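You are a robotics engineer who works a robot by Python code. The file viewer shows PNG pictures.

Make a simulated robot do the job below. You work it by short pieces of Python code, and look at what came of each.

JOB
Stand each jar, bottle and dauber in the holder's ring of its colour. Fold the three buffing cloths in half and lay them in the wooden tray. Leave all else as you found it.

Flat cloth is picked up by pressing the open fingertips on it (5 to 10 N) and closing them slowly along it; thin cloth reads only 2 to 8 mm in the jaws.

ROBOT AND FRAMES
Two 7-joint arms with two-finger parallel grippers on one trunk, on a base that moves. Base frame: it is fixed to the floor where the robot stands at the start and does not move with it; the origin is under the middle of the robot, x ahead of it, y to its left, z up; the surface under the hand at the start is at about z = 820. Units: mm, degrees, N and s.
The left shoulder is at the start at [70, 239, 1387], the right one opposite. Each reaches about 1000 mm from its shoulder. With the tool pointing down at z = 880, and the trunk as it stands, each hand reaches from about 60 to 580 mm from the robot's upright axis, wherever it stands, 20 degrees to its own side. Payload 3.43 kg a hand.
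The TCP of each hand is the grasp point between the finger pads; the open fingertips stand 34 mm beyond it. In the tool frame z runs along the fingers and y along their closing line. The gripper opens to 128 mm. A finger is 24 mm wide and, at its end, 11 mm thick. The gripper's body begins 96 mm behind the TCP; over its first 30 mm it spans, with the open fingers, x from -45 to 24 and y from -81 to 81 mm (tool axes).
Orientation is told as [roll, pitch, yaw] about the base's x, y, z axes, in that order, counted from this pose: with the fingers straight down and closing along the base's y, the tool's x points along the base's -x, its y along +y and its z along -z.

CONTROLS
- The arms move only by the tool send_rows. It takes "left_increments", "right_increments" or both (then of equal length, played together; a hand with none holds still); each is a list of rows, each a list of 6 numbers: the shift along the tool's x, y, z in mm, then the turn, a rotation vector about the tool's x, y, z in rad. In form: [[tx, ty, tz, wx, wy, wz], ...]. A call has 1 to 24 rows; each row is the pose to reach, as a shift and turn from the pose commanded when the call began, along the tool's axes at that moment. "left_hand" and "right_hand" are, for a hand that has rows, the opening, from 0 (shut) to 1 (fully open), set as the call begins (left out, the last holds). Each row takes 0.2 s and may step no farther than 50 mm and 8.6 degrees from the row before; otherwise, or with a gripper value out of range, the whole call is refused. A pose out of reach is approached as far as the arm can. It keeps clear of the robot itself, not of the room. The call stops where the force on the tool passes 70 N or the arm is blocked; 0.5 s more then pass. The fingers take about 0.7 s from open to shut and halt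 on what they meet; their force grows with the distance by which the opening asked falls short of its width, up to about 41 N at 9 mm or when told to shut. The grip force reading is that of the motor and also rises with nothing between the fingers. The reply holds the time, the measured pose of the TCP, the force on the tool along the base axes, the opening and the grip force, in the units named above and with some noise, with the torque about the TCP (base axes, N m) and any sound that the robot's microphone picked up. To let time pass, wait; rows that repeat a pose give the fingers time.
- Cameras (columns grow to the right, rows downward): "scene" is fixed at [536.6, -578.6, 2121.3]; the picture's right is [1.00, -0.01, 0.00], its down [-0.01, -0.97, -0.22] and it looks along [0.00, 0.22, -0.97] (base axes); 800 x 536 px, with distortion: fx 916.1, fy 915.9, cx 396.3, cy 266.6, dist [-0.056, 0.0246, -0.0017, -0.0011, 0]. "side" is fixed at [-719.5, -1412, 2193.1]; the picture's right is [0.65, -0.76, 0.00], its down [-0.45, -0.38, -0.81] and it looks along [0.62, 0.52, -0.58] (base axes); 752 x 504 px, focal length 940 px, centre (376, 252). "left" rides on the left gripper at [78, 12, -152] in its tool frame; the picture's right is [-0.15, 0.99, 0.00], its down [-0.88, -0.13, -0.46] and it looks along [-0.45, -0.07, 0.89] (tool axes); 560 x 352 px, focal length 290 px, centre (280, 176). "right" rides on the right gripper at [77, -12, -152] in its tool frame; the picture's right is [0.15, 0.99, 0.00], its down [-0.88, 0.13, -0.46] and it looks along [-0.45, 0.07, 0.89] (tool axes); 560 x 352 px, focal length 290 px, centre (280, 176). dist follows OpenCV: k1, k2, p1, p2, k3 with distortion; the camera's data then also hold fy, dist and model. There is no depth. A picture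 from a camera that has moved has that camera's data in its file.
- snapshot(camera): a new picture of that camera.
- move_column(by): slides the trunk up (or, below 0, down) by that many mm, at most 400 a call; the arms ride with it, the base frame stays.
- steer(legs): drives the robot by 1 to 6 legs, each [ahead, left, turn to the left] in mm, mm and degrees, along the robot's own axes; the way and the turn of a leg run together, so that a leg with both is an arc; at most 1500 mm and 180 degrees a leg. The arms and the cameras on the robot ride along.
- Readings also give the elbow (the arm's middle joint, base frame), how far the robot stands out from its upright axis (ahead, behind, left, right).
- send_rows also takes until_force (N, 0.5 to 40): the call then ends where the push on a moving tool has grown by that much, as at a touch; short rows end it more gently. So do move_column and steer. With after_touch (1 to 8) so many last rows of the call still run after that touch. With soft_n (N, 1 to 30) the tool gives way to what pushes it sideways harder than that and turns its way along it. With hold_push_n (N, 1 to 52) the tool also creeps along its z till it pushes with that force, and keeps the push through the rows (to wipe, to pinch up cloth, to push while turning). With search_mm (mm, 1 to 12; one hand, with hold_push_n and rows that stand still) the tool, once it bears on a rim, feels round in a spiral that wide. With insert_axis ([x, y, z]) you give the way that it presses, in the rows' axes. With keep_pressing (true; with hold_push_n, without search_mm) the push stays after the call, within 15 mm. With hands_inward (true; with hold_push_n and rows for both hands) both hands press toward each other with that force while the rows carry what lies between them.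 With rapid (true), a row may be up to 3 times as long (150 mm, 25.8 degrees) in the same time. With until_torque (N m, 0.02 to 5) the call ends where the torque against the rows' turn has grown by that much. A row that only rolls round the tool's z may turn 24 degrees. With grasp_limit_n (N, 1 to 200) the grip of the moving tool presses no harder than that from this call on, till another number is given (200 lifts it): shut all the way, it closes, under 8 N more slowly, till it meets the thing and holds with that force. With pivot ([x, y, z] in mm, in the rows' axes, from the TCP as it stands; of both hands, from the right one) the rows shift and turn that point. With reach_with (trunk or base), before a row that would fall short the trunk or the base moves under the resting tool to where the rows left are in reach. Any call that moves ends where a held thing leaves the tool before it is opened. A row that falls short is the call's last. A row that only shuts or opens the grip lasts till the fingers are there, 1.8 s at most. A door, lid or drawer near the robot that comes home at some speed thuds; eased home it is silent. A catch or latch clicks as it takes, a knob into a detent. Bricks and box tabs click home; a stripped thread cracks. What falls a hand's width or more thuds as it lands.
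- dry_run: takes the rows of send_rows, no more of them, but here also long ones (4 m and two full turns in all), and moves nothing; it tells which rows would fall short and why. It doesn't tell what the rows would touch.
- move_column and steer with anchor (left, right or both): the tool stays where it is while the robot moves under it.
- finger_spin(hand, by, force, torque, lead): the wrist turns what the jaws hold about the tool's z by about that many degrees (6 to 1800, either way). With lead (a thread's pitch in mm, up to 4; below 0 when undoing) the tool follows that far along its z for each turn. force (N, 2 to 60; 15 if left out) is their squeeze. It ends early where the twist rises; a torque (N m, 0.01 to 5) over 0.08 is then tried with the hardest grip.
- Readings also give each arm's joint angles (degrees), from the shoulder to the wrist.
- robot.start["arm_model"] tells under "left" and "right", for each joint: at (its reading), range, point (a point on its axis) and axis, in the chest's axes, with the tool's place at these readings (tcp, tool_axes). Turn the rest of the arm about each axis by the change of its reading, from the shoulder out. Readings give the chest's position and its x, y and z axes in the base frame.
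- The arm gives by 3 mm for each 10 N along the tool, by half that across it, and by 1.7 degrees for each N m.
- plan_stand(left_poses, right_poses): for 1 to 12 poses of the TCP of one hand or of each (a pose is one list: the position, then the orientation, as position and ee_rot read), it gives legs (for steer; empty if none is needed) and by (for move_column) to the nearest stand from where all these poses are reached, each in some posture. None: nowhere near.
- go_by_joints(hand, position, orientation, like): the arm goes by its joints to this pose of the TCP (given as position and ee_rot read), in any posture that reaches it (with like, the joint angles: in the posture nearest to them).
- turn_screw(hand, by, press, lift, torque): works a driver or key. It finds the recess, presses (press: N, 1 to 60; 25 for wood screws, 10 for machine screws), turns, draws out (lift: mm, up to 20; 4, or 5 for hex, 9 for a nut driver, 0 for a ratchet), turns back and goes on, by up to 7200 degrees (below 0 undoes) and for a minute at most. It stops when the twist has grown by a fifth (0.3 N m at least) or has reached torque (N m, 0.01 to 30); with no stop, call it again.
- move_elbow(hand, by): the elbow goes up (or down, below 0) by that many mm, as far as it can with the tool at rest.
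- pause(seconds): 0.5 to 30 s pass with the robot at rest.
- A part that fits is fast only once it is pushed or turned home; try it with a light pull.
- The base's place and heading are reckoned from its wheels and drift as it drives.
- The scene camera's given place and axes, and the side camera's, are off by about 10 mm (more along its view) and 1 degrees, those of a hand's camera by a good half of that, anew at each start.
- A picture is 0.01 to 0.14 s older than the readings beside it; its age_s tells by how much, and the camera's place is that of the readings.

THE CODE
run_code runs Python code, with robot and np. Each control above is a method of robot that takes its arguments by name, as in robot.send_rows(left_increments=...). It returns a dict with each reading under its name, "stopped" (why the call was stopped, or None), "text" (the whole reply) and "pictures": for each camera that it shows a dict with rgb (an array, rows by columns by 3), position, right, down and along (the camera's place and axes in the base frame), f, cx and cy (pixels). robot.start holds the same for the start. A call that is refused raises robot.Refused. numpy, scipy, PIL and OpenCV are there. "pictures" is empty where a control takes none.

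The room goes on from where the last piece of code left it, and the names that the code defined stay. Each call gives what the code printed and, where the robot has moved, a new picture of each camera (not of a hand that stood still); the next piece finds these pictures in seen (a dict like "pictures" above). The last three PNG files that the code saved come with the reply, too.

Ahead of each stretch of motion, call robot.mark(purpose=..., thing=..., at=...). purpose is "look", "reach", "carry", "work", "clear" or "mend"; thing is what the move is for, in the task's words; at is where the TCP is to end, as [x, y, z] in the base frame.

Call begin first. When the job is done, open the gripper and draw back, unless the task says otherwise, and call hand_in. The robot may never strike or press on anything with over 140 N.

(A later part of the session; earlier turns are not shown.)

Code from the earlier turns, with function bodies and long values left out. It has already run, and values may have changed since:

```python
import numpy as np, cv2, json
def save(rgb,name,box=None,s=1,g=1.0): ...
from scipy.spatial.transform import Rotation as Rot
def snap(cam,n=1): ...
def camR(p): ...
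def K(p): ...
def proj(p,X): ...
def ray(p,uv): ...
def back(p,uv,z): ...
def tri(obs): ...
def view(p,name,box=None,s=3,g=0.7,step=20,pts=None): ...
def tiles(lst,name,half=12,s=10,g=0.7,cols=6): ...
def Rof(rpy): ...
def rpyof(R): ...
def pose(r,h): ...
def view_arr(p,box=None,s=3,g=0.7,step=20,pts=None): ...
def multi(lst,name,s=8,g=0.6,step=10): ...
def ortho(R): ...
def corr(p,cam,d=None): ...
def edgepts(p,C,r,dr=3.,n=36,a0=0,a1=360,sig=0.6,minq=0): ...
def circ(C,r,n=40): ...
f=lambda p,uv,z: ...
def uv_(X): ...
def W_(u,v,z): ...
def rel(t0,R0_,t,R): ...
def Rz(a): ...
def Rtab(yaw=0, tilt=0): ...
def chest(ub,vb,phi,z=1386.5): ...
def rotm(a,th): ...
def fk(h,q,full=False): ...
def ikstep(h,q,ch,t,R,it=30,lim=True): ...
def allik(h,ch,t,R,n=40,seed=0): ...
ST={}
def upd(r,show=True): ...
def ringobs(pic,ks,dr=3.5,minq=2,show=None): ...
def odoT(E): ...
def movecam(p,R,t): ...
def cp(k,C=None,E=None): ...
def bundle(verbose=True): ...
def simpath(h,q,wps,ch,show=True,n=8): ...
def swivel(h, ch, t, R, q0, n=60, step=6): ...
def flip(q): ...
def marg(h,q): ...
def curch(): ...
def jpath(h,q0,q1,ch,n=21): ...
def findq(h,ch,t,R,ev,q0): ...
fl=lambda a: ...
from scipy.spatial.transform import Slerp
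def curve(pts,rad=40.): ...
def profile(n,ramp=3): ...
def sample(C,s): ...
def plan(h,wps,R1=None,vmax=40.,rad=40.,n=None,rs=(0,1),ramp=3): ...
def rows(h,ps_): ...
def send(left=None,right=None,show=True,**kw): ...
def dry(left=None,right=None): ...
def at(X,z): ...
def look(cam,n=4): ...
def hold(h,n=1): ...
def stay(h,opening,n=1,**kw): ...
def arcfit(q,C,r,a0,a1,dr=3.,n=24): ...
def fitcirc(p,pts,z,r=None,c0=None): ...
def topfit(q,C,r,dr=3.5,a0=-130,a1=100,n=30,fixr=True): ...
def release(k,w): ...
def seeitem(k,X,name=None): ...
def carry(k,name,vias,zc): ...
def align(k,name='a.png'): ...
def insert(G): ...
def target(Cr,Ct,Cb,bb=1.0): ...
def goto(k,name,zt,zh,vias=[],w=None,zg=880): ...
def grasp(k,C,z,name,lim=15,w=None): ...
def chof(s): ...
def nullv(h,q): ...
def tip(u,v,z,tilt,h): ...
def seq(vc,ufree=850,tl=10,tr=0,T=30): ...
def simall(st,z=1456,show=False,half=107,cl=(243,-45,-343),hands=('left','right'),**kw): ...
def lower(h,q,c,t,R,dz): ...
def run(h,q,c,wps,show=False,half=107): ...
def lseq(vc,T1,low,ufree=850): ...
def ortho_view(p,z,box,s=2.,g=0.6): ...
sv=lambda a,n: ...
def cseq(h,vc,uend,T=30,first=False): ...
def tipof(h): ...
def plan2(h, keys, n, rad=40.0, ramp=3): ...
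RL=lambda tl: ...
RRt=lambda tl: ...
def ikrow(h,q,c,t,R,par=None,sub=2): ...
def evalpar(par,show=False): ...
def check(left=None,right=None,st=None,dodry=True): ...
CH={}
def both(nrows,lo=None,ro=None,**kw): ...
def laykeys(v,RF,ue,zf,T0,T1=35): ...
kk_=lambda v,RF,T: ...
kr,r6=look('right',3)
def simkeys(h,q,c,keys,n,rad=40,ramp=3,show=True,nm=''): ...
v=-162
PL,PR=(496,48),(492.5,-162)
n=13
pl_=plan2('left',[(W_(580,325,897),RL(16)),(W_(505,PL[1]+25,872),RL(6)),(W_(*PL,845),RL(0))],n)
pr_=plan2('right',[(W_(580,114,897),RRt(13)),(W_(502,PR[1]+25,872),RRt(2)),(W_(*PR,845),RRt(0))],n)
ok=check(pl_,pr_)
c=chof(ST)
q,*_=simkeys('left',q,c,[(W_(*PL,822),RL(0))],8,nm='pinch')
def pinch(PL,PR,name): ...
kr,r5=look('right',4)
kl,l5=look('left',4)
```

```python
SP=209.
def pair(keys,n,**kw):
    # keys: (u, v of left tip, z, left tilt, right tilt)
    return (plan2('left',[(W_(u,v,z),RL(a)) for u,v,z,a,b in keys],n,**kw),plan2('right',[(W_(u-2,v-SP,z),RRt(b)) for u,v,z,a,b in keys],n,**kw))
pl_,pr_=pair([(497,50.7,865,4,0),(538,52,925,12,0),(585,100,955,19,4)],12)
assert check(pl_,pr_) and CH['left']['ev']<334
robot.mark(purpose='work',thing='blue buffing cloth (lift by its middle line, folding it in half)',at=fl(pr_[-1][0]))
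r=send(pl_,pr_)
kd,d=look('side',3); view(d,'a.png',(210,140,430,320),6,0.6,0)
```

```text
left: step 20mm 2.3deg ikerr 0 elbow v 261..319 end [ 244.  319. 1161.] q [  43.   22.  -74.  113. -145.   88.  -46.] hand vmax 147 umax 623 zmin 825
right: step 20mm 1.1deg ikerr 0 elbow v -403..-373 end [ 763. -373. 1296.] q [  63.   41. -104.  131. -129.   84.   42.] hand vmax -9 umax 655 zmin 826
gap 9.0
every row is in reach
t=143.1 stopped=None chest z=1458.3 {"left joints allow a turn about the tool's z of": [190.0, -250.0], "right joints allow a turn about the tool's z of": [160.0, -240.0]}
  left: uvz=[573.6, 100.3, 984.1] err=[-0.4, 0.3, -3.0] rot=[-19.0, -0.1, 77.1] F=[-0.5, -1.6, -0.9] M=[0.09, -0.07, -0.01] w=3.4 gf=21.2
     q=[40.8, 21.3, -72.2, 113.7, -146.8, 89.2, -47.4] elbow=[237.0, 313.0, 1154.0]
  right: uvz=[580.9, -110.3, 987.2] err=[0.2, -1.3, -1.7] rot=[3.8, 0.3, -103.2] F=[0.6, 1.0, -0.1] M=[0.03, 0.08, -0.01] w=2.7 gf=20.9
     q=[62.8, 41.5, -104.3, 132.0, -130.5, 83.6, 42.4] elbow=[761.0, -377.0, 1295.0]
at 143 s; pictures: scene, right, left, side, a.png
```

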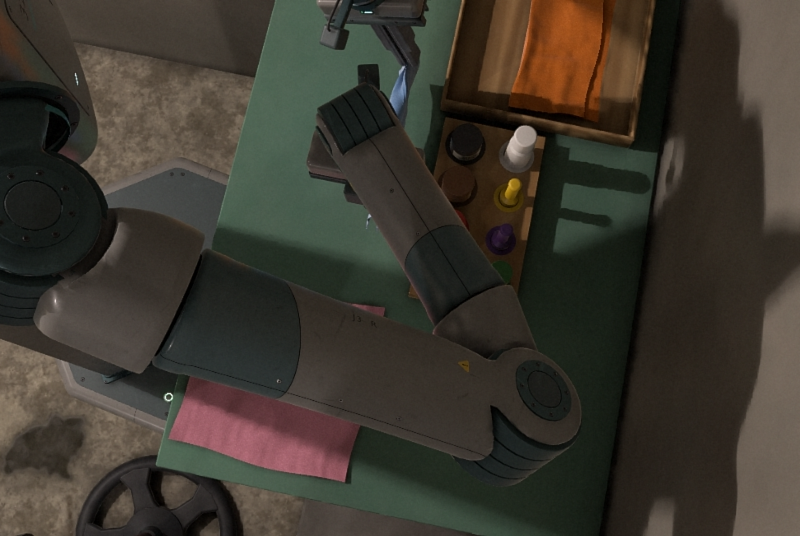

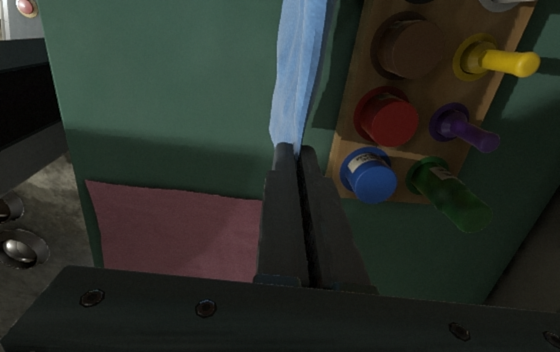

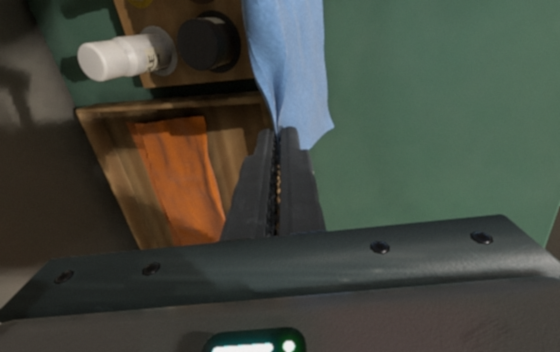

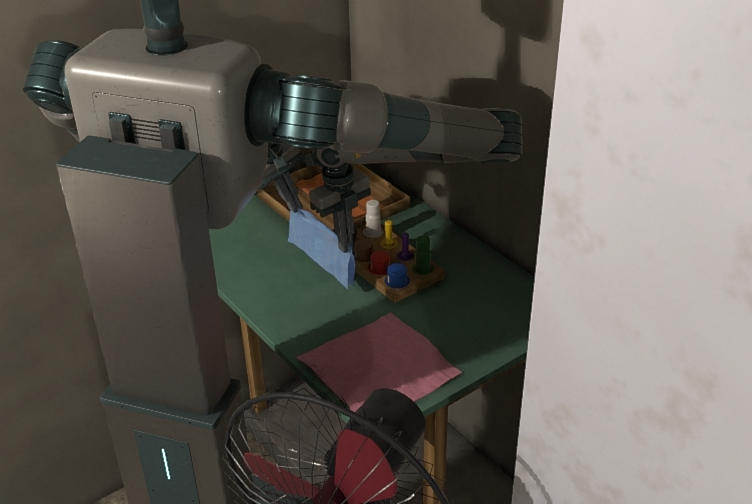

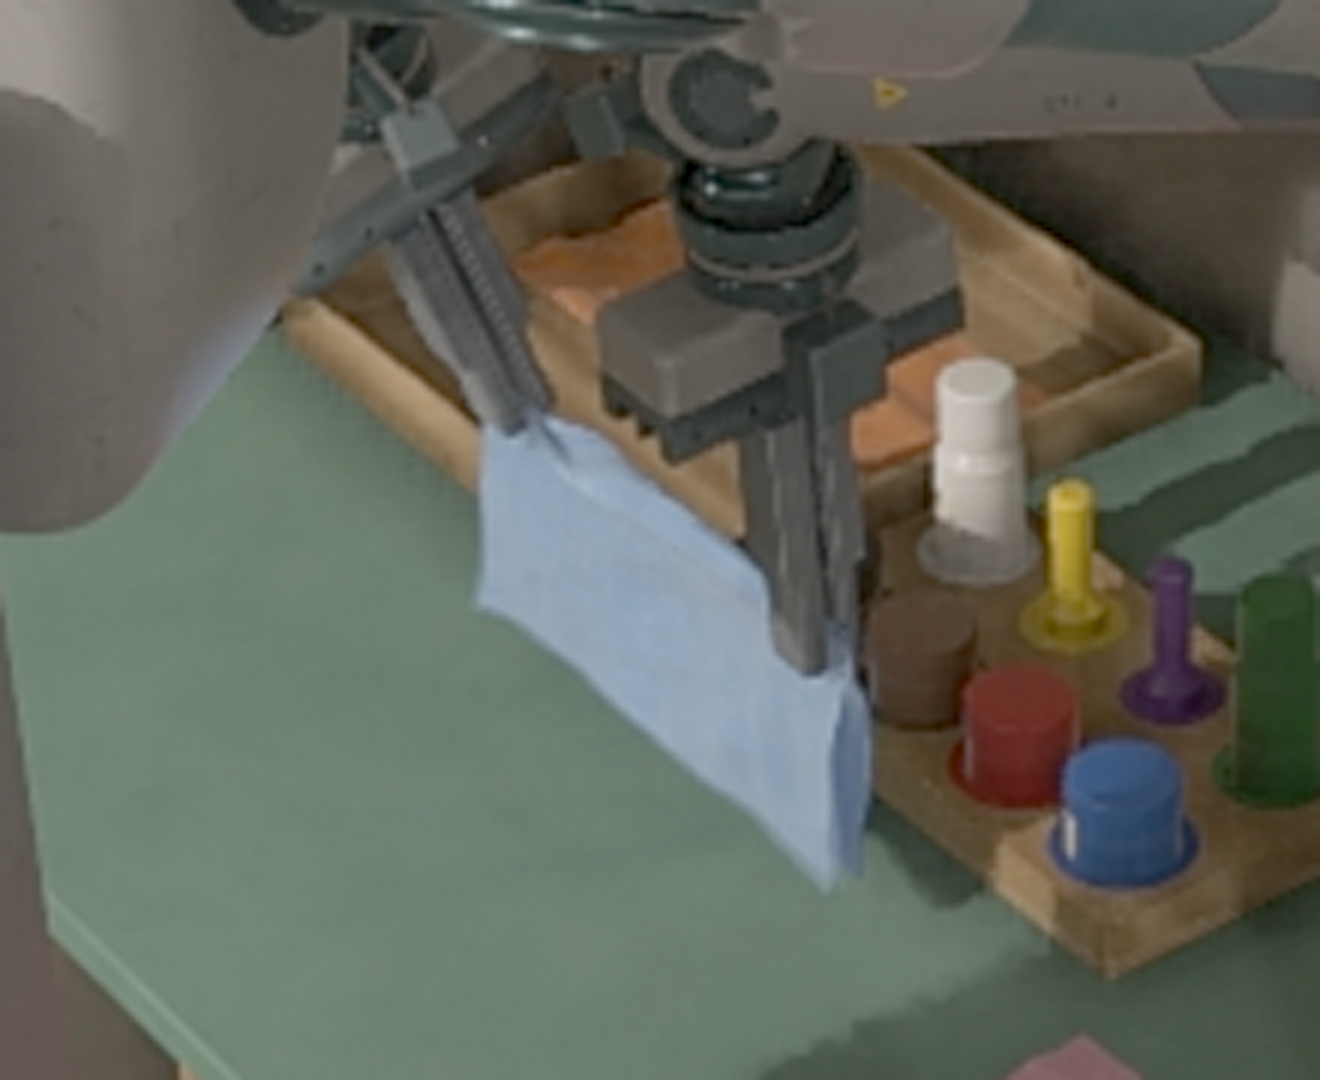

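```python
robot.mark(purpose='carry',thing='folded blue cloth to the wooden tray (elbow tucked in, off the wall)',at=fl(W_(670,131,872)))
r=upd(robot.move_elbow(hand='left',by=-100.0)); print(r['text'][:160])
for keys in ([(600,300,965,28,18),(660,340,968,33,26),(815,340,955,38,35)],[(610,280,965,30,18),(700,340,968,36,28),(815,340,955,38,35)]):
    pl_,pr_=pair(keys,15,rad=60); check(pl_,pr_)
```

```text
t=144.9 stopped=None
 left: uvz=[574.0, 99.7, 984.0] rot=[-19.0, -0.1, 77.1] F=[-0.7, -1.3, -0.7] w=3.4 gf=20.9 q=[19.5, 8.2, -43.9, 113.5, -163.4, 102.1, -75.0] elbow=[198.0, 178.0, 1064.0]
 right: uvz=[581.0, -110.8, 987.1] rot=[3.8, 0.4, -103.2] F=[0.3, 1.2, 0.1] w=2.7 gf=20.9 q=[62.8, 41.5, -104.3, 131.9, -130.5, 83.6, 42.4] elbow=[761.0, -377.0, 1295.0]
 chest=[127.8, -218.6, 1458.2]
t: 144.9
left_position: [581.8, -30.5, 984.0]
left_ee_rot: [-19.0, -0.1, 77.1]
left_force: [-0.7, -1.3, -0.7]
left_moment: [0.07, -0.07, 0.0]
left_grip_width: 3
left: step 34mm 2.4deg ikerr 0 elbow v 199..321 end [ 316.  277. 1172.] q [  45.   10.  -40.   61. -141.   56.  -99.] hand vmax 387 umax 847 zmin 930
right: step 34mm 3.9deg ikerr 0 elbow v -369..-149 end [ 735. -168. 1315.] q [  72.   14. -107.   83. -139.   82.   29.] hand vmax 231 umax 846 zmin 932
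gap 9.0
every row is in reach
left: step 32mm 2.0deg ikerr 0 elbow v 199..315 end [ 316.  280. 1174.] q [  45.   10.  -41.   61. -141.   56.  -99.] hand vmax 387 umax 847 zmin 930
right: step 32mm 3.1deg ikerr 0 elbow v -369..-160 end [ 734. -168. 1314.] q [  72.   14. -107.   83. -139.   82.   29.] hand vmax 231 umax 846 zmin 932
gap 9.0
every row is in reach
at 145 s; pictures: scene, side
```

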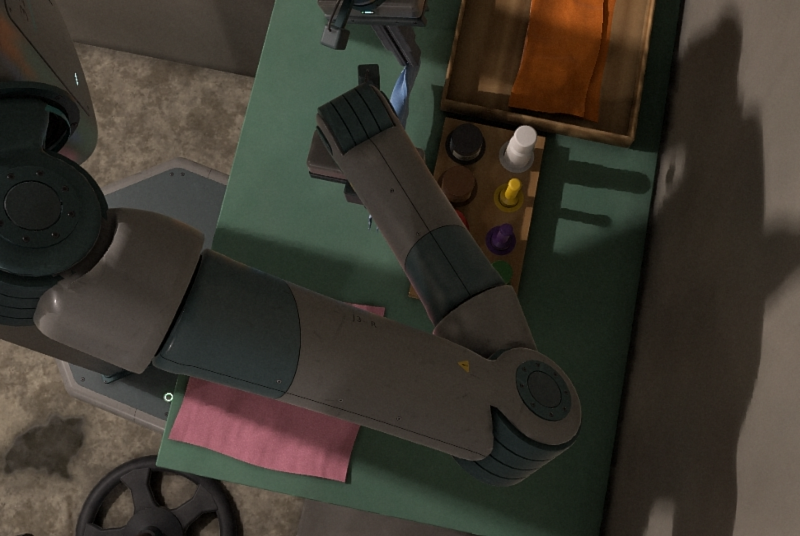

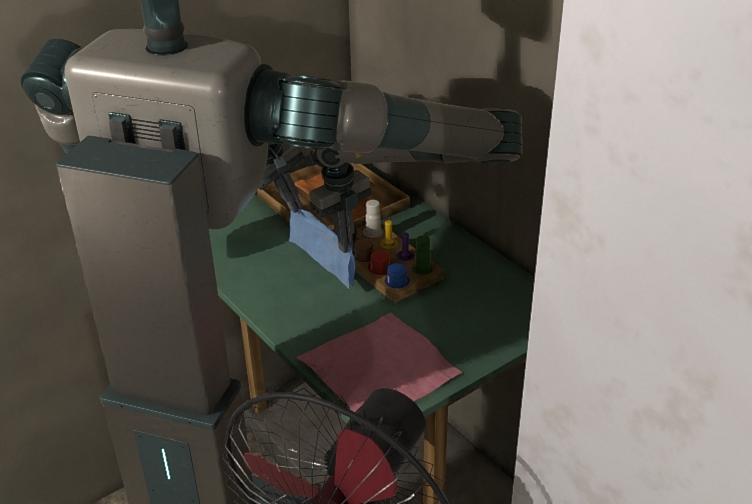

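```python
pl_,pr_=pair([(600,300,965,28,18),(660,340,968,33,26),(815,340,957,38,35)],16,rad=60)
assert check(pl_,pr_) and CH['left']['ev']<330
r=send(pl_,pr_)
assert r['stopped'] is None and min(r['left_grip_width'],r['right_grip_width'])>2
pl_,pr_=pair([(798,340,928,37,35),(711,340,849,35,35),(692,340,842,35,35)],13,rad=20,ramp=2)
assert check(pl_,pr_) and CH['left']['ev']<332
r=send(pl_,pr_)
kd,d=look('side',3); view(d,'a.png',(240,110,440,270),7,0.6,0)
```

```text
left: step 32mm 2.3deg ikerr 0 elbow v 199..323 end [ 316.  279. 1173.] q [  45.   10.  -40.   61. -141.   56.  -99.] hand vmax 387 umax 847 zmin 932
right: step 32mm 3.6deg ikerr 0 elbow v -369..-149 end [ 735. -168. 1317.] q [  72.   14. -107.   83. -139.   82.   29.] hand vmax 231 umax 846 zmin 934
gap 9.0
every row is in reach
t=149.7 stopped=None chest z=1458.9 {"left joints allow a turn about the tool's z of": [90.0, -290.0], "right joints allow a turn about the tool's z of": [160.0, -220.0]}
  left: uvz=[793.6, 341.2, 983.2] err=[-0.5, 1.2, -0.6] rot=[-37.8, -0.1, 77.3] F=[-1.0, -0.1, -0.4] M=[0.04, -0.14, -0.01] w=3.4 gf=21.2
     q=[45.0, 10.8, -41.5, 62.5, -141.1, 56.2, -97.1] elbow=[311.0, 283.0, 1176.0]
  right: uvz=[792.5, 132.8, 985.0] err=[-1.0, 1.8, 0.1] rot=[35.1, -0.4, -102.8] F=[-2.1, -2.0, 0.3] M=[0.37, -0.25, 0.22] w=2.7 gf=21.2
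     q=[71.6, 14.2, -106.5, 83.5, -139.5, 83.4, 29.1] elbow=[733.0, -168.0, 1317.0]
left: step 15mm 0.4deg ikerr 0 elbow v 283..286 end [ 207.  286. 1116.] q [  31.   20.  -42.   71. -142.   51.  -98.] hand vmax 388 umax 844 zmin 819
right: step 15mm 0.2deg ikerr 0 elbow v -165..-124 end [ 671. -124. 1239.] q [  61.    4. -115.   79. -146.   83.   43.] hand vmax 233 umax 843 zmin 819
gap 8.0
every row is in reach
t=153.9 stopped=None chest z=1458.5 {"left joints allow a turn about the tool's z of": [170.0, -300.0], "right joints allow a turn about the tool's z of": [140.0, -230.0]}
  left: uvz=[671.9, 339.7, 869.4] err=[-0.6, -0.3, -0.5] rot=[-35.2, 0.2, 77.3] F=[0.0, -0.5, 0.7] M=[0.07, 0.11, -0.05] w=3.4 gf=21.2
     q=[30.3, 19.1, -40.7, 71.6, -142.1, 50.9, -98.4] elbow=[203.0, 280.0, 1116.0]
  right: uvz=[671.4, 129.8, 869.3] err=[0.9, -1.2, -0.6] rot=[35.4, 0.2, -102.7] F=[-1.2, -1.6, 0.5] M=[0.36, -0.16, 0.2] w=2.7 gf=20.4
     q=[59.5, 5.3, -112.1, 79.5, -148.4, 84.7, 41.4] elbow=[667.0, -136.0, 1231.0]
at 154 s; pictures: scene, right, left, side, a.png
```

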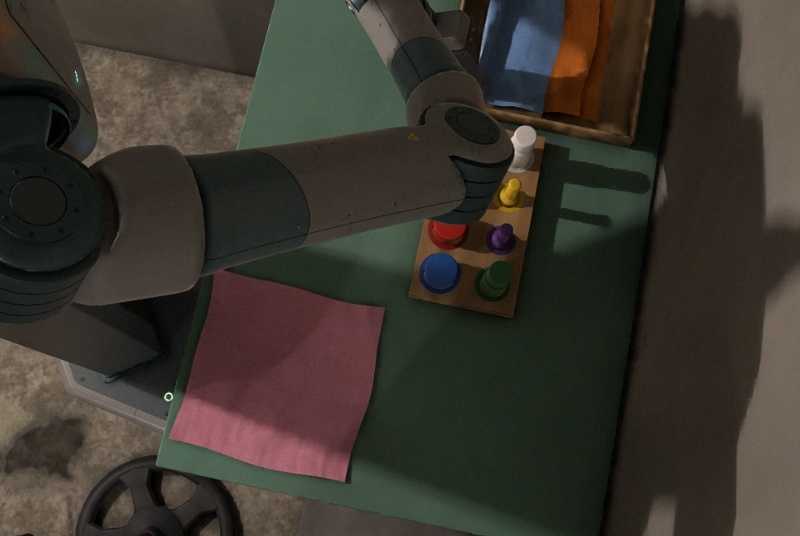

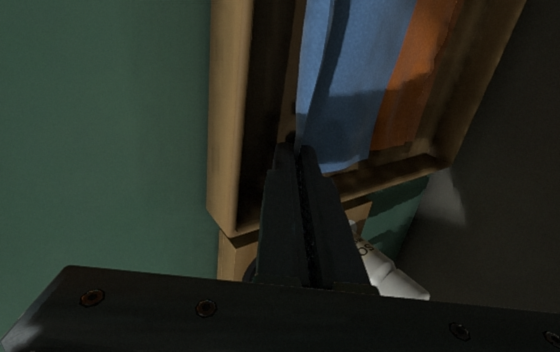

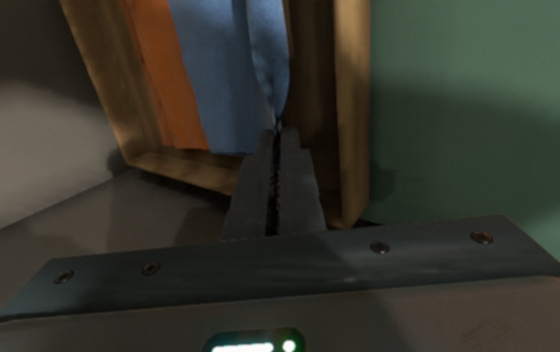

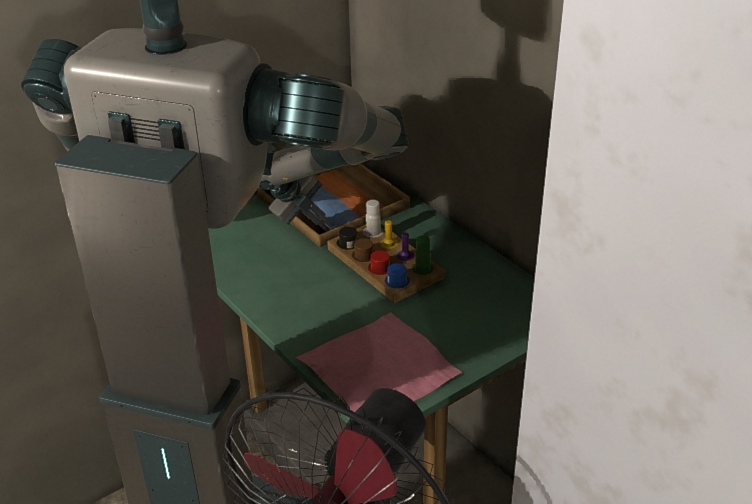

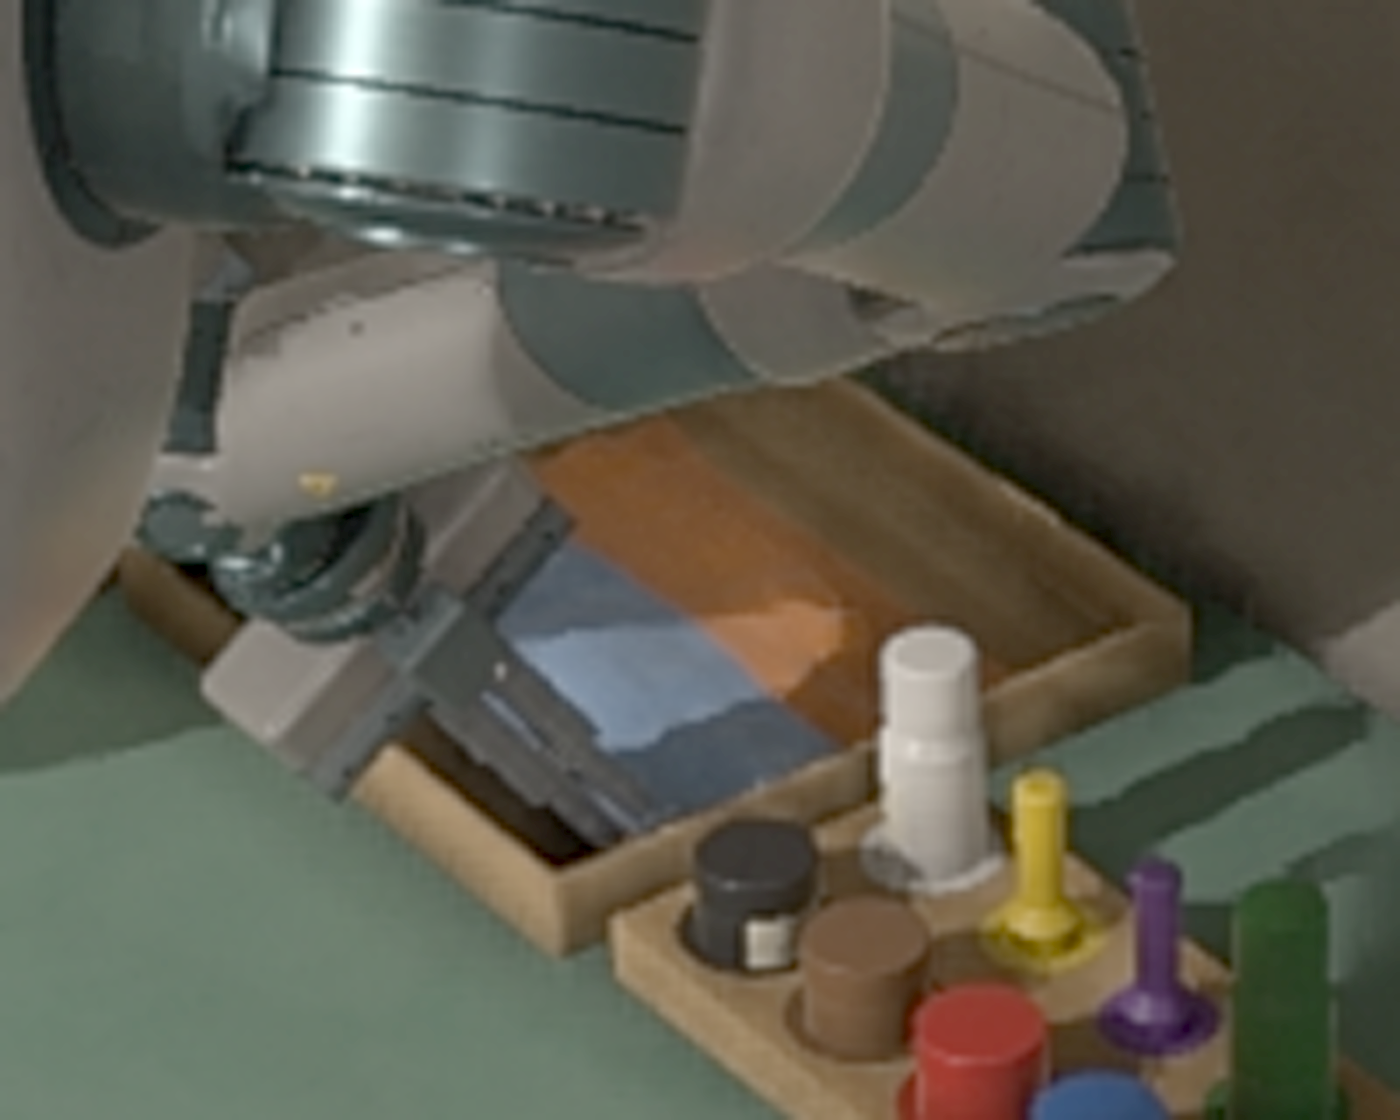

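```python
robot.mark(purpose='clear',thing='folded blue cloth',at=fl(W_(600,128,940)))
r=both(1,18/128)
pl_,pr_=pair([(673,339,864,33,33),(645,338,895,27,26),(612,334,908,22,20)],7,rad=15,ramp=2)
assert check(pl_,pr_) and CH['left']['ev']<334
r=send(pl_,pr_)
kr,r5=look('right',4); kl,l5=look('left',4); ks,s5=look('scene',4)
sv(np.hstack([ortho_view(p,828,(630,950,70,410),1.7,0.55) for p in (l5,r5,s5)]),'a.png')
kd,d=look('side',3); view(d,'b.png',(240,110,440,270),7,0.6,0)
```

```text
t=154.5 stopped=None
  left: uvz=[671.7, 339.7, 869.1] rot=[-35.2, 0.3, 77.3] F=[0.3, -0.2, 0.6] M=[0.09, 0.11, -0.03] w=18.3 gf=0.0 elbow=[203.0, 280.0, 1116.0]
  right: uvz=[670.9, 129.6, 869.8] rot=[35.4, 0.1, -102.7] F=[-1.2, -2.2, 0.4] M=[0.36, -0.14, 0.19] w=17.6 gf=0.1 elbow=[667.0, -135.0, 1231.0]
left: step 20mm 2.9deg ikerr 0 elbow v 285..322 end [ 174.  322. 1133.] q [  32.   26.  -41.   91. -141.   77.  -88.] hand vmax 387 umax 720 zmin 823
right: step 20mm 3.5deg ikerr 0 elbow v -144..-131 end [ 697. -144. 1261.] q [  64.    9. -104.   95. -134.   88.   41.] hand vmax 230 umax 719 zmin 824
gap 9.0
every row is in reach
t=156.9 stopped=None chest z=1458.8 {"left joints allow a turn about the tool's z of": [150.0, -290.0], "right joints allow a turn about the tool's z of": [160.0, -230.0]}
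  left: uvz=[599.2, 334.3, 939.7] err=[-0.0, 0.3, 0.2] rot=[-21.9, 0.0, 77.1] F=[-0.1, 0.1, -0.1] M=[0.01, -0.03, -0.03] w=18.3 gf=0.0
     q=[31.5, 26.4, -41.5, 90.7, -141.3, 76.6, -88.3] elbow=[171.0, 320.0, 1136.0]
  right: uvz=[598.6, 125.5, 939.6] err=[0.2, 0.5, -0.3] rot=[20.1, -0.1, -102.8] F=[-0.4, -1.0, 0.6] M=[0.2, -0.04, 0.03] w=17.6 gf=0.1
     q=[63.0, 9.0, -103.5, 95.1, -134.8, 89.2, 40.4] elbow=[693.0, -149.0, 1258.0]
at 157 s; pictures: scene, right, left, side, a.png, b.png
```

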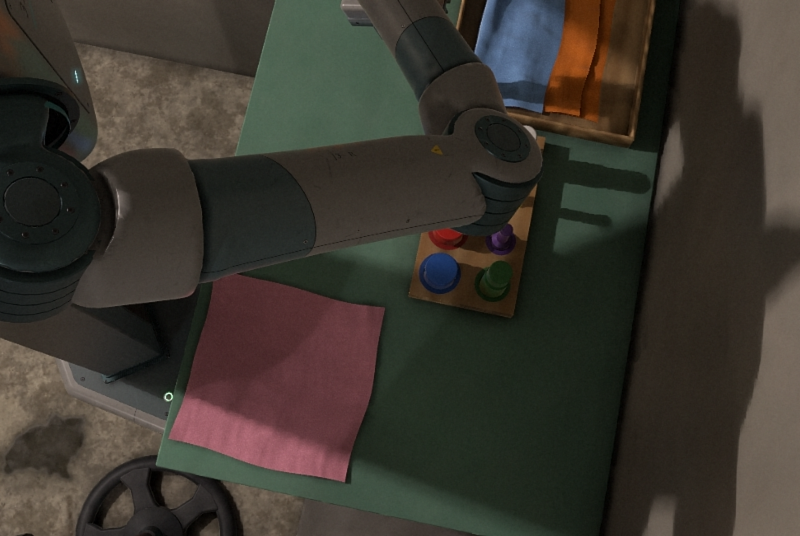

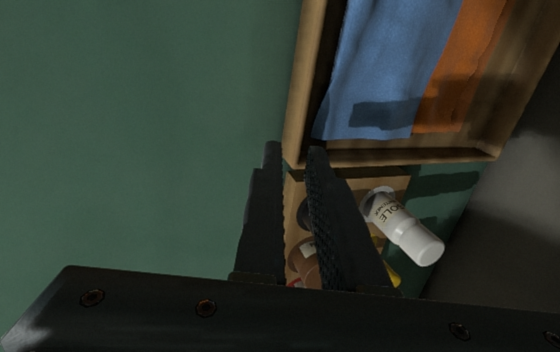

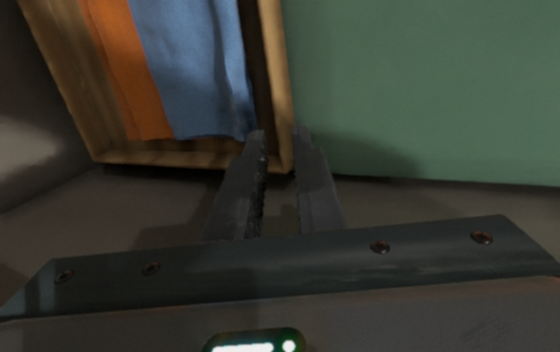

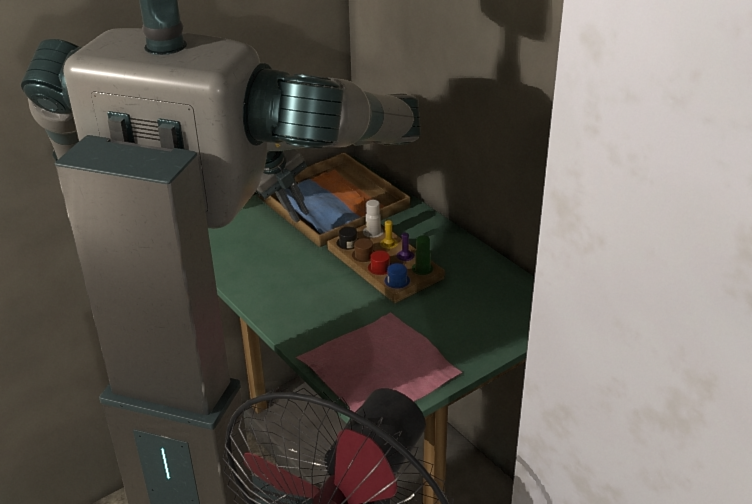

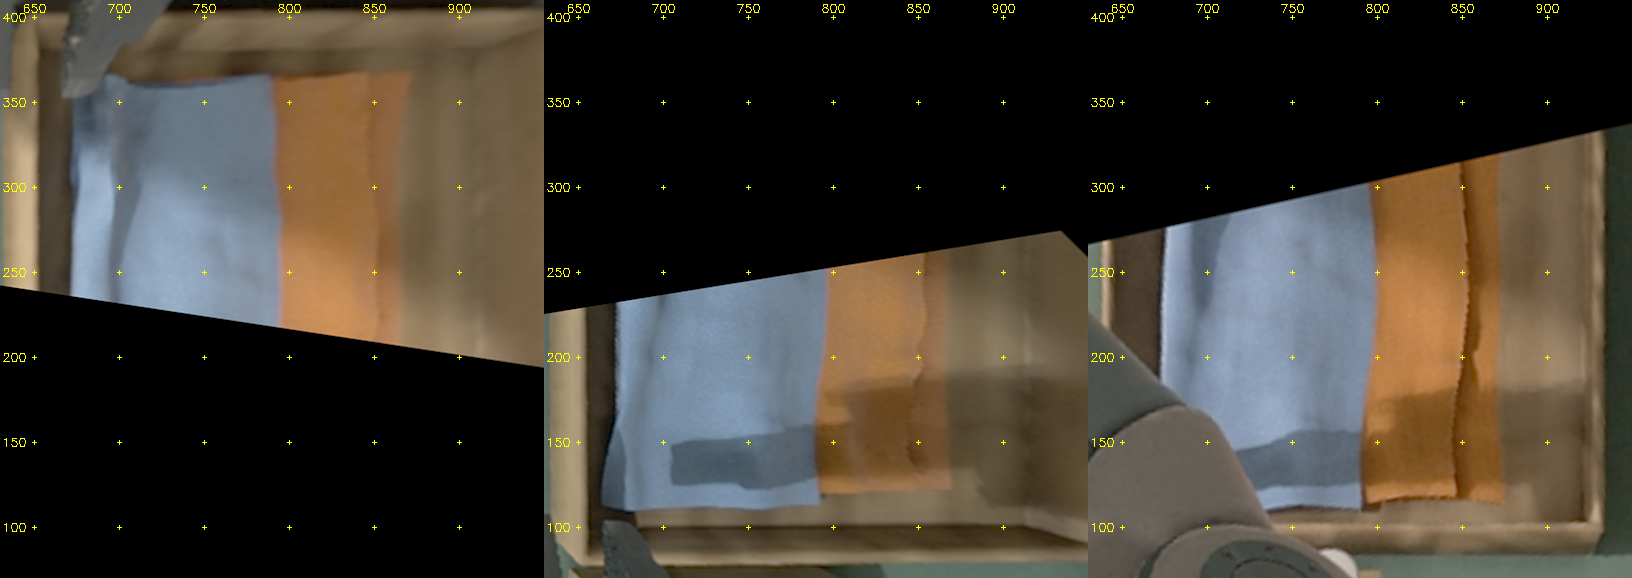

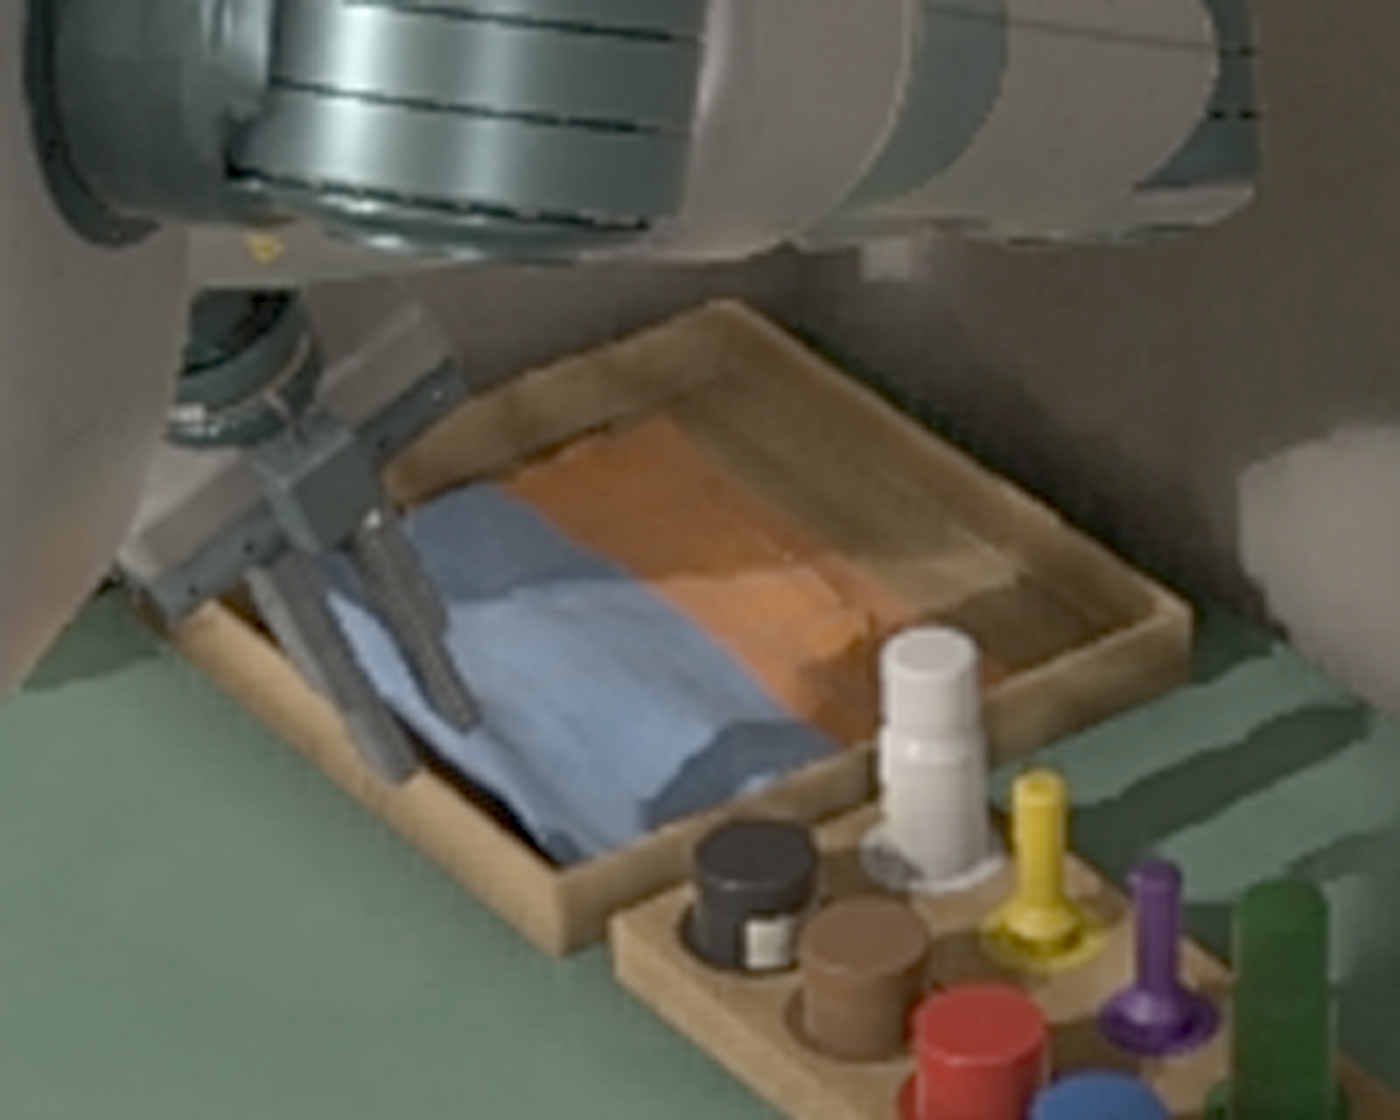

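```python
def simstand(st,show=True):
    c=chest(*st,z=1456.3); res={}
    for h in('left','right'):
        L=h=='left'; q=np.array(ST[h+'_joint angles'])
        K_=lambda ks:[(W_(u,v if L else v-SP,z),RL(a) if L else RRt(b)) for u,v,z,a,b in ks]
        T,R=fk(h,q); 
        if show: print(h,'start',uv_(c[1]@T+c[0]).round(0))
        q,*_=simkeys(h,q,c,K_([(580,60,890,12,4),(540,-200,875,4,0),(494,-245,845,0,0)]),15,nm='approach',show=show)
        q,*_=simkeys(h,q,c,K_([(494,-245,822,0,0)]),8,nm='pinch',show=show)
        q,*_=simkeys(h,q,c,K_([(505,-245,865,3,0),(575,-240,925,10,0),(592,20,945,18,2)]),16,nm='lift',show=show)
        if L:
            T,R=fk(h,q); q=lower(h,q,c,c[1]@T+c[0],c[1]@R,400)
        q,*_=simkeys(h,q,c,K_([(602,300,965,28,18),(665,340,968,33,26),(908,340,960,43,38)]),20,rad=60,nm='carry',show=show)
        q,*_=simkeys(h,q,c,K_([(898,340,930,42,38),(820,340,858,36,35),(803,340,850,35,35)]),12,nm='lay',show=show)
        q,*_=simkeys(h,q,c,K_([(780,340,875,33,33),(700,320,940,28,25)]),8,nm='clear',show=show)
for st in [(160,-185,20),(135,-185,18),(150,-185,10)]:
    print(st); simstand(st)
sv(ortho_view(s5,60,(-150,480,-760,-250),2.),'a.png')
```

```text
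(160, -185, 20)
left start [712. 200. 943.]
  left approach: elbow v 71..301 end [ 384.   75. 1101.] q [  33.   -5.  -90.   93. -147.   97.  -16.] err 0 margin 6
  left pinch: elbow v 76..78 end [ 393.   78. 1107.] q [  35.   -5.  -94.   89. -145.   92.  -14.] err 0 margin 17
  left lift: elbow v 79..331 end [ 376.  331. 1212.] q [  52.   28.  -90.  120. -145.   86.  -18.] err 0 margin 16
  left carry: elbow v 233..410 end [ 390.  307. 1202.] q [  48.   23.  -44.   55. -134.   43.  -92.] err 0 margin 3
  left lay: elbow v 305..318 end [ 322.  318. 1159.] q [  37.   28.  -46.   62. -135.   44.  -90.] err 0 margin 28
  left clear: elbow v 321..382 end [ 241.  382. 1183.] q [  32.   41.  -44.   94. -137.   66.  -74.] err 0 margin 25
right start [655.  -2. 941.]
  right approach: elbow v -711..-298 end [ 554. -711. 1326.] q [  47.   69. -119.  129. -155.   56.   16.] err 0 margin 7
  right pinch: elbow v -711..-708 end [ 546. -709. 1308.] q [  41.   68. -112.  125. -156.   55.   14.] err 0 margin 7
  right lift: elbow v -731..-507 end [ 678. -507. 1279.] q [  60.   38.  -99.  125. -127.   83.   22.] err 0 margin 8
  right carry: elbow v -500..-167 end [ 640. -167. 1296.] q [  68.   -8. -101.   45. -141.   66.    3.] err 0 margin 14
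  right lay: elbow v -166..-160 end [ 598. -160. 1236.] q [  59.  -11. -107.   46. -146.   66.   14.] err 0 margin 11
  right clear: elbow v -208..-163 end [ 653. -208. 1274.] q [  65.   -2. -101.   80. -137.   85.   21.] err 0 margin 11
(135, -185, 18)
left start [700. 180. 943.]
  left approach: elbow v 68..296 end [ 373.   71. 1105.] q [  33.   -5.  -87.   90. -147.   96.  -18.] err 0 margin 7
  left pinch: elbow v 72..73 end [ 381.   73. 1110.] q [  35.   -5.  -90.   87. -145.   91.  -16.] err 0 margin 17
  left lift: elbow v 74..324 end [ 361.  324. 1207.] q [  50.   28.  -85.  117. -145.   86.  -21.] err 0 margin 16
  left carry: elbow v 225..404 end [ 393.  294. 1208.] q [  49.   21.  -42.   50. -133.   43.  -96.] err 0 margin 3
  left lay: elbow v 291..307 end [ 324.  307. 1161.] q [  38.   26.  -43.   57. -135.   44.  -93.] err 0 margin 28
  left clear: elbow v 311..374 end [ 239.  374. 1179.] q [  32.   40.  -41.   91. -137.   66.  -75.] err 0 margin 25
right start [636. -20. 941.]
  right approach: elbow v -714..-316 end [ 527. -714. 1329.] q [  52.   68. -118.  126. -149.   55.   11.] err 0 margin 14
  right pinch: elbow v -714..-708 end [ 524. -708. 1313.] q [  48.   66. -116.  123. -150.   54.   10.] err 0 margin 13
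  right lift: elbow v -728..-506 end [ 659. -506. 1304.] q [  66.   36. -103.  121. -123.   78.   19.] err 0 margin 13
  right carry: elbow v -499..-142 end [ 588. -142. 1299.] q [  68.  -15. -102.   30. -137.   59.   -5.] err 0 margin 7
  right lay: elbow v -149..-137 end [ 552. -149. 1235.] q [  58.  -15. -105.   36. -145.   60.    7.] err 0 margin 6
  right clear: elbow v -214..-153 end [ 619. -214. 1271.] q [  64.   -4.  -99.   75. -138.   83.   15.] err 0 margin 7
(150, -185, 10)
left start [761.  98. 943.]
  left approach: elbow v 78..274 end [ 410.   82. 1096.] q [  32.    1.  -85.   97. -147.   98.  -11.] err 0 margin 6
  left pinch: elbow v 83..85 end [ 422.   85. 1104.] q [  35.    2.  -89.   94. -145.   92.   -9.] err 0 margin 16
  left lift: elbow v 86..342 end [ 409.  342. 1227.] q [  50.   37.  -89.  125. -146.   85.  -12.] err 0 margin 15
  left carry: elbow v 246..433 end [ 387.  328. 1191.] q [  39.   34.  -36.   65. -136.   45.  -87.] err 0 margin 2
  left lay: elbow v 326..337 end [ 321.  337. 1158.] q [  28.   37.  -37.   69. -137.   44.  -85.] err 0 margin 26
  left clear: elbow v 341..401 end [ 246.  401. 1200.] q [  21.   51.  -34.  100. -136.   63.  -69.] err 0 margin 26
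right start [669. -91. 941.]
  right approach: elbow v -728..-384 end [ 507. -728. 1313.] q [  56.   60. -120.  125. -145.   59.    7.] err 0 margin 18
  right pinch: elbow v -728..-721 end [ 507. -721. 1299.] q [  53.   59. -119.  122. -147.   57.    7.] err 0 margin 16
  right lift: elbow v -735..-507 end [ 650. -507. 1308.] q [  69.   27. -107.  118. -121.   77.   17.] err 0 margin 16
  right carry: elbow v -500..-160 end [ 571. -160. 1296.] q [  66.  -22. -102.   27. -139.   58.   -7.] err 32 margin 0
  right lay: elbow v -168..-161 end [ 524. -168. 1218.] q [  52.  -22.  -93.   33. -159.   60.   -1.] err 73 margin 0
  right clear: elbow v -221..-167 end [ 586. -221. 1249.] q [  60.  -13.  -95.   69. -143.   84.    8.] err 0 margin 0
at 157 s; pictures: a.png
```

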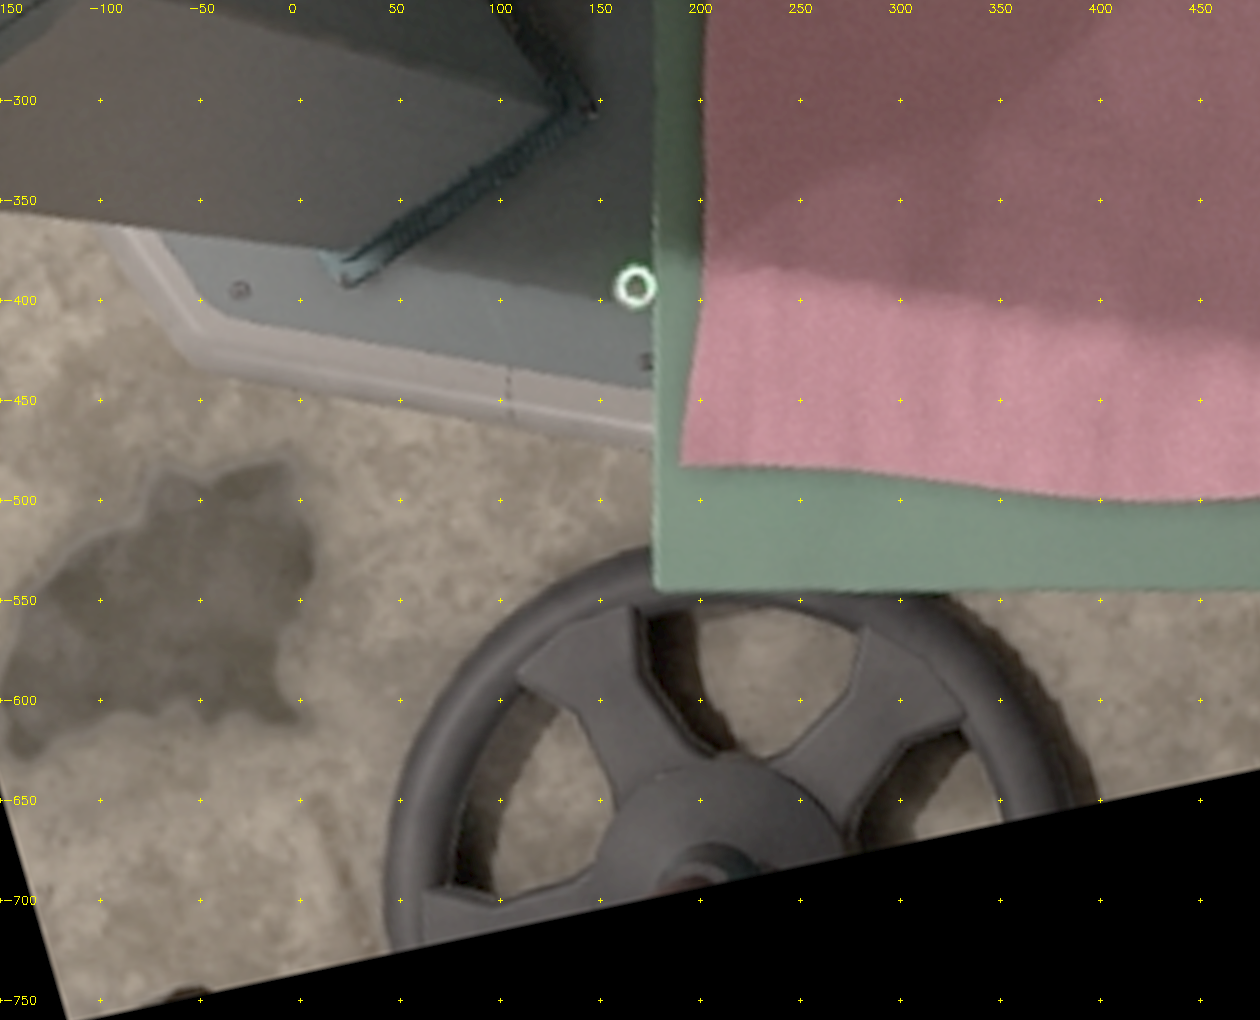

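```python
def simstand(st,ue=803,vs=60,show=True,tr=0):
    c=chest(*st,z=1456.3)
    for h in('left','right'):
        L=h=='left'; q=np.array(ST[h+'_joint angles'])
        K_=lambda ks:[(W_(u,v if L else v-SP,z),RL(a) if L else RRt(b)) for u,v,z,a,b in ks]
        q,*_=simkeys(h,q,c,K_([(585,60,880,12,0),(585,-215,860,4,tr),(494,-245,838,0,0)]),18,nm='approach',show=show)
        q,*_=simkeys(h,q,c,K_([(494,-245,822,0,0)]),8,nm='pinch',show=show)
        q,*_=simkeys(h,q,c,K_([(510,-245,865,3,tr*.5),(585,-240,920,10,tr),(595,vs,940,18,0)]),16,nm='lift',show=show)
        if L:
            T,R=fk(h,q); q=lower(h,q,c,c[1]@T+c[0],c[1]@R,400)
        q,*_=simkeys(h,q,c,K_([(602,300,965,28,18),(665,340,968,33,26),(ue+105,340,960,43,38)]),20,rad=60,nm='carry',show=show)
        q,*_=simkeys(h,q,c,K_([(ue+95,340,930,42,38),(ue+17,340,858,36,35),(ue,340,850,35,35)]),12,nm='lay',show=show)
        q,*_=simkeys(h,q,c,K_([(ue-23,340,875,33,33),(700,300,940,28,25)]),8,nm='clear',show=show)
for st,ue,tr in [((172.5,-185.5,35.7),803,-8),((135,-190,35.7),775,-4),((110,-190,35.7),755,0)]:
    print(st); simstand(st,ue,tr=tr)
print(robot.plan_stand(left_poses=[fl(list(W_(494,-245,z))+list(rpyof(RL(0)))) for z in (855,900)],right_poses=[fl(list(W_(491,-455,z))+list(rpyof(RRt(0)))) for z in (855,900)])['text'])
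```

```text
(172.5, -185.5, 35.7)
  left approach: elbow v 52..319 end [ 338.   55. 1107.] q [  31.  -15.  -97.   85. -147.   95.  -24.] err 0 margin 6
  left pinch: elbow v 56..57 end [ 342.   57. 1110.] q [  32.  -15. -100.   83. -146.   92.  -24.] err 0 margin 7
  left lift: elbow v 58..323 end [ 298.  323. 1199.] q [  52.   18.  -88.  110. -142.   83.  -34.] err 0 margin 5
  left carry: elbow v 201..348 end [ 415.  237. 1249.] q [  58.   -2.  -44.   27. -128.   38. -114.] err 0 margin 3
  left lay: elbow v 234..259 end [ 336.  259. 1174.] q [  46.    7.  -48.   42. -134.   43. -106.] err 0 margin 20
  left clear: elbow v 263..317 end [ 236.  317. 1154.] q [  39.   21.  -49.   85. -142.   71.  -83.] err 0 margin 21
  right approach: elbow v -721..-154 end [ 503. -721. 1315.] q [ -48.   67.  -24.  130. -162.   57.    4.] err 0 margin 0
  right pinch: elbow v -725..-722 end [ 458. -725. 1292.] q [ -51.   60.  -17.  128. -160.   59.   -5.] err 0 margin 1
  right lift: elbow v -726..-478 end [ 630. -480. 1147.] q [  19.   42.  -50.  131. -137.  105.   10.] err 0 margin 5
  right carry: elbow v -473..-183 end [ 733. -186. 1290.] q [  67.   16.  -96.   71. -146.   78.   15.] err 0 margin 4
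  right lay: elbow v -185..-155 end [ 694. -155. 1247.] q [  62.   10. -108.   69. -146.   74.   29.] err 0 margin 16
  right clear: elbow v -194..-155 end [ 736. -194. 1289.] q [  67.   17. -103.   98. -136.   89.   36.] err 0 margin 18
(135, -190, 35.7)
  left approach: elbow v 38..314 end [ 315.   42. 1117.] q [  32.  -17.  -94.   79. -146.   93.  -29.] err 0 margin 3
  left pinch: elbow v 42..43 end [ 317.   42. 1119.] q [  33.  -17.  -96.   77. -145.   90.  -28.] err 0 margin 5
  left lift: elbow v 44..302 end [ 276.  302. 1195.] q [  51.   15.  -85.  104. -141.   82.  -39.] err 0 margin 3
  left carry: elbow v 185..333 end [ 411.  210. 1289.] q [  63.   -8.  -38.   10. -121.   34. -128.] err 2 margin 3
  left lay: elbow v 205..210 end [ 393.  209. 1253.] q [  58.   -6.  -40.    3. -116.   33. -137.] err 23 margin 0
  left clear: elbow v 163..312 end [ 461.  164. 1407.] q [  87.  -22.  146.   57.   87.   39. -171.] err 1484 margin 0
  right approach: elbow v -683..-159 end [ 568. -683. 1345.] q [ -10.   79.  -67.  128. -163.   51.   20.] err 0 margin 0
  right pinch: elbow v -688..-684 end [ 552. -688. 1329.] q [ -17.   76.  -58.  126. -162.   51.   16.] err 0 margin 0
  right lift: elbow v -689..-484 end [ 624. -484. 1178.] q [  26.   45.  -54.  126. -133.   99.    9.] err 0 margin 2
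  right carry: elbow v -478..-187 end [ 693. -187. 1287.] q [  66.   16.  -95.   68. -147.   77.   13.] err 0 margin 8
  right lay: elbow v -185..-157 end [ 654. -157. 1245.] q [  61.    9. -107.   67. -146.   73.   27.] err 0 margin 16
  right clear: elbow v -206..-157 end [ 704. -206. 1295.] q [  68.   19. -102.   94. -135.   85.   31.] err 0 margin 18
(110, -190, 35.7)
  left approach: elbow v 27..314 end [ 301.   32. 1126.] q [  33.  -19.  -93.   74. -146.   91.  -32.] err 0 margin 1
  left pinch: elbow v 31..33 end [ 302.   31. 1127.] q [  33.  -19.  -94.   72. -145.   89.  -32.] err 0 margin 3
  left lift: elbow v 33..290 end [ 264.  290. 1195.] q [  51.   12.  -83.   99. -141.   81.  -42.] err 0 margin 1
  left carry: elbow v 180..327 end [ 396.  195. 1296.] q [  65.   -9.  -65.    5.  -91.   31. -132.] err 11 margin 1
  left lay: elbow v 207..277 end [ 307.  277. 1228.] q [  57.    7.  -85.   34. -103.   29. -102.] err 9 margin 7
  left clear: elbow v 284..364 end [ 259.  364. 1285.] q [  65.   21.  -91.   71. -120.   47.  -67.] err 0 margin 31
  right approach: elbow v -656..-160 end [ 585. -656. 1364.] q [  31.   80. -109.  126. -163.   46.   27.] err 0 margin 0
  right pinch: elbow v -657..-655 end [ 578. -657. 1349.] q [  22.   79. -100.  124. -162.   46.   25.] err 0 margin 0
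  right lift: elbow v -679..-473 end [ 670. -473. 1271.] q [  49.   52.  -82.  123. -125.   83.   18.] err 0 margin 1
  right carry: elbow v -467..-185 end [ 669. -185. 1291.] q [  67.   15.  -96.   67. -146.   76.   13.] err 0 margin 16
  right lay: elbow v -184..-157 end [ 630. -157. 1246.] q [  61.    9. -107.   66. -146.   73.   27.] err 0 margin 16
  right clear: elbow v -212..-158 end [ 683. -212. 1300.] q [  68.   20. -102.   91. -135.   83.   28.] err 0 margin 18
legs: [[0.0, 0.0, -15.0]]
by: 0.0
at 157 s; pictures: scene, side
```

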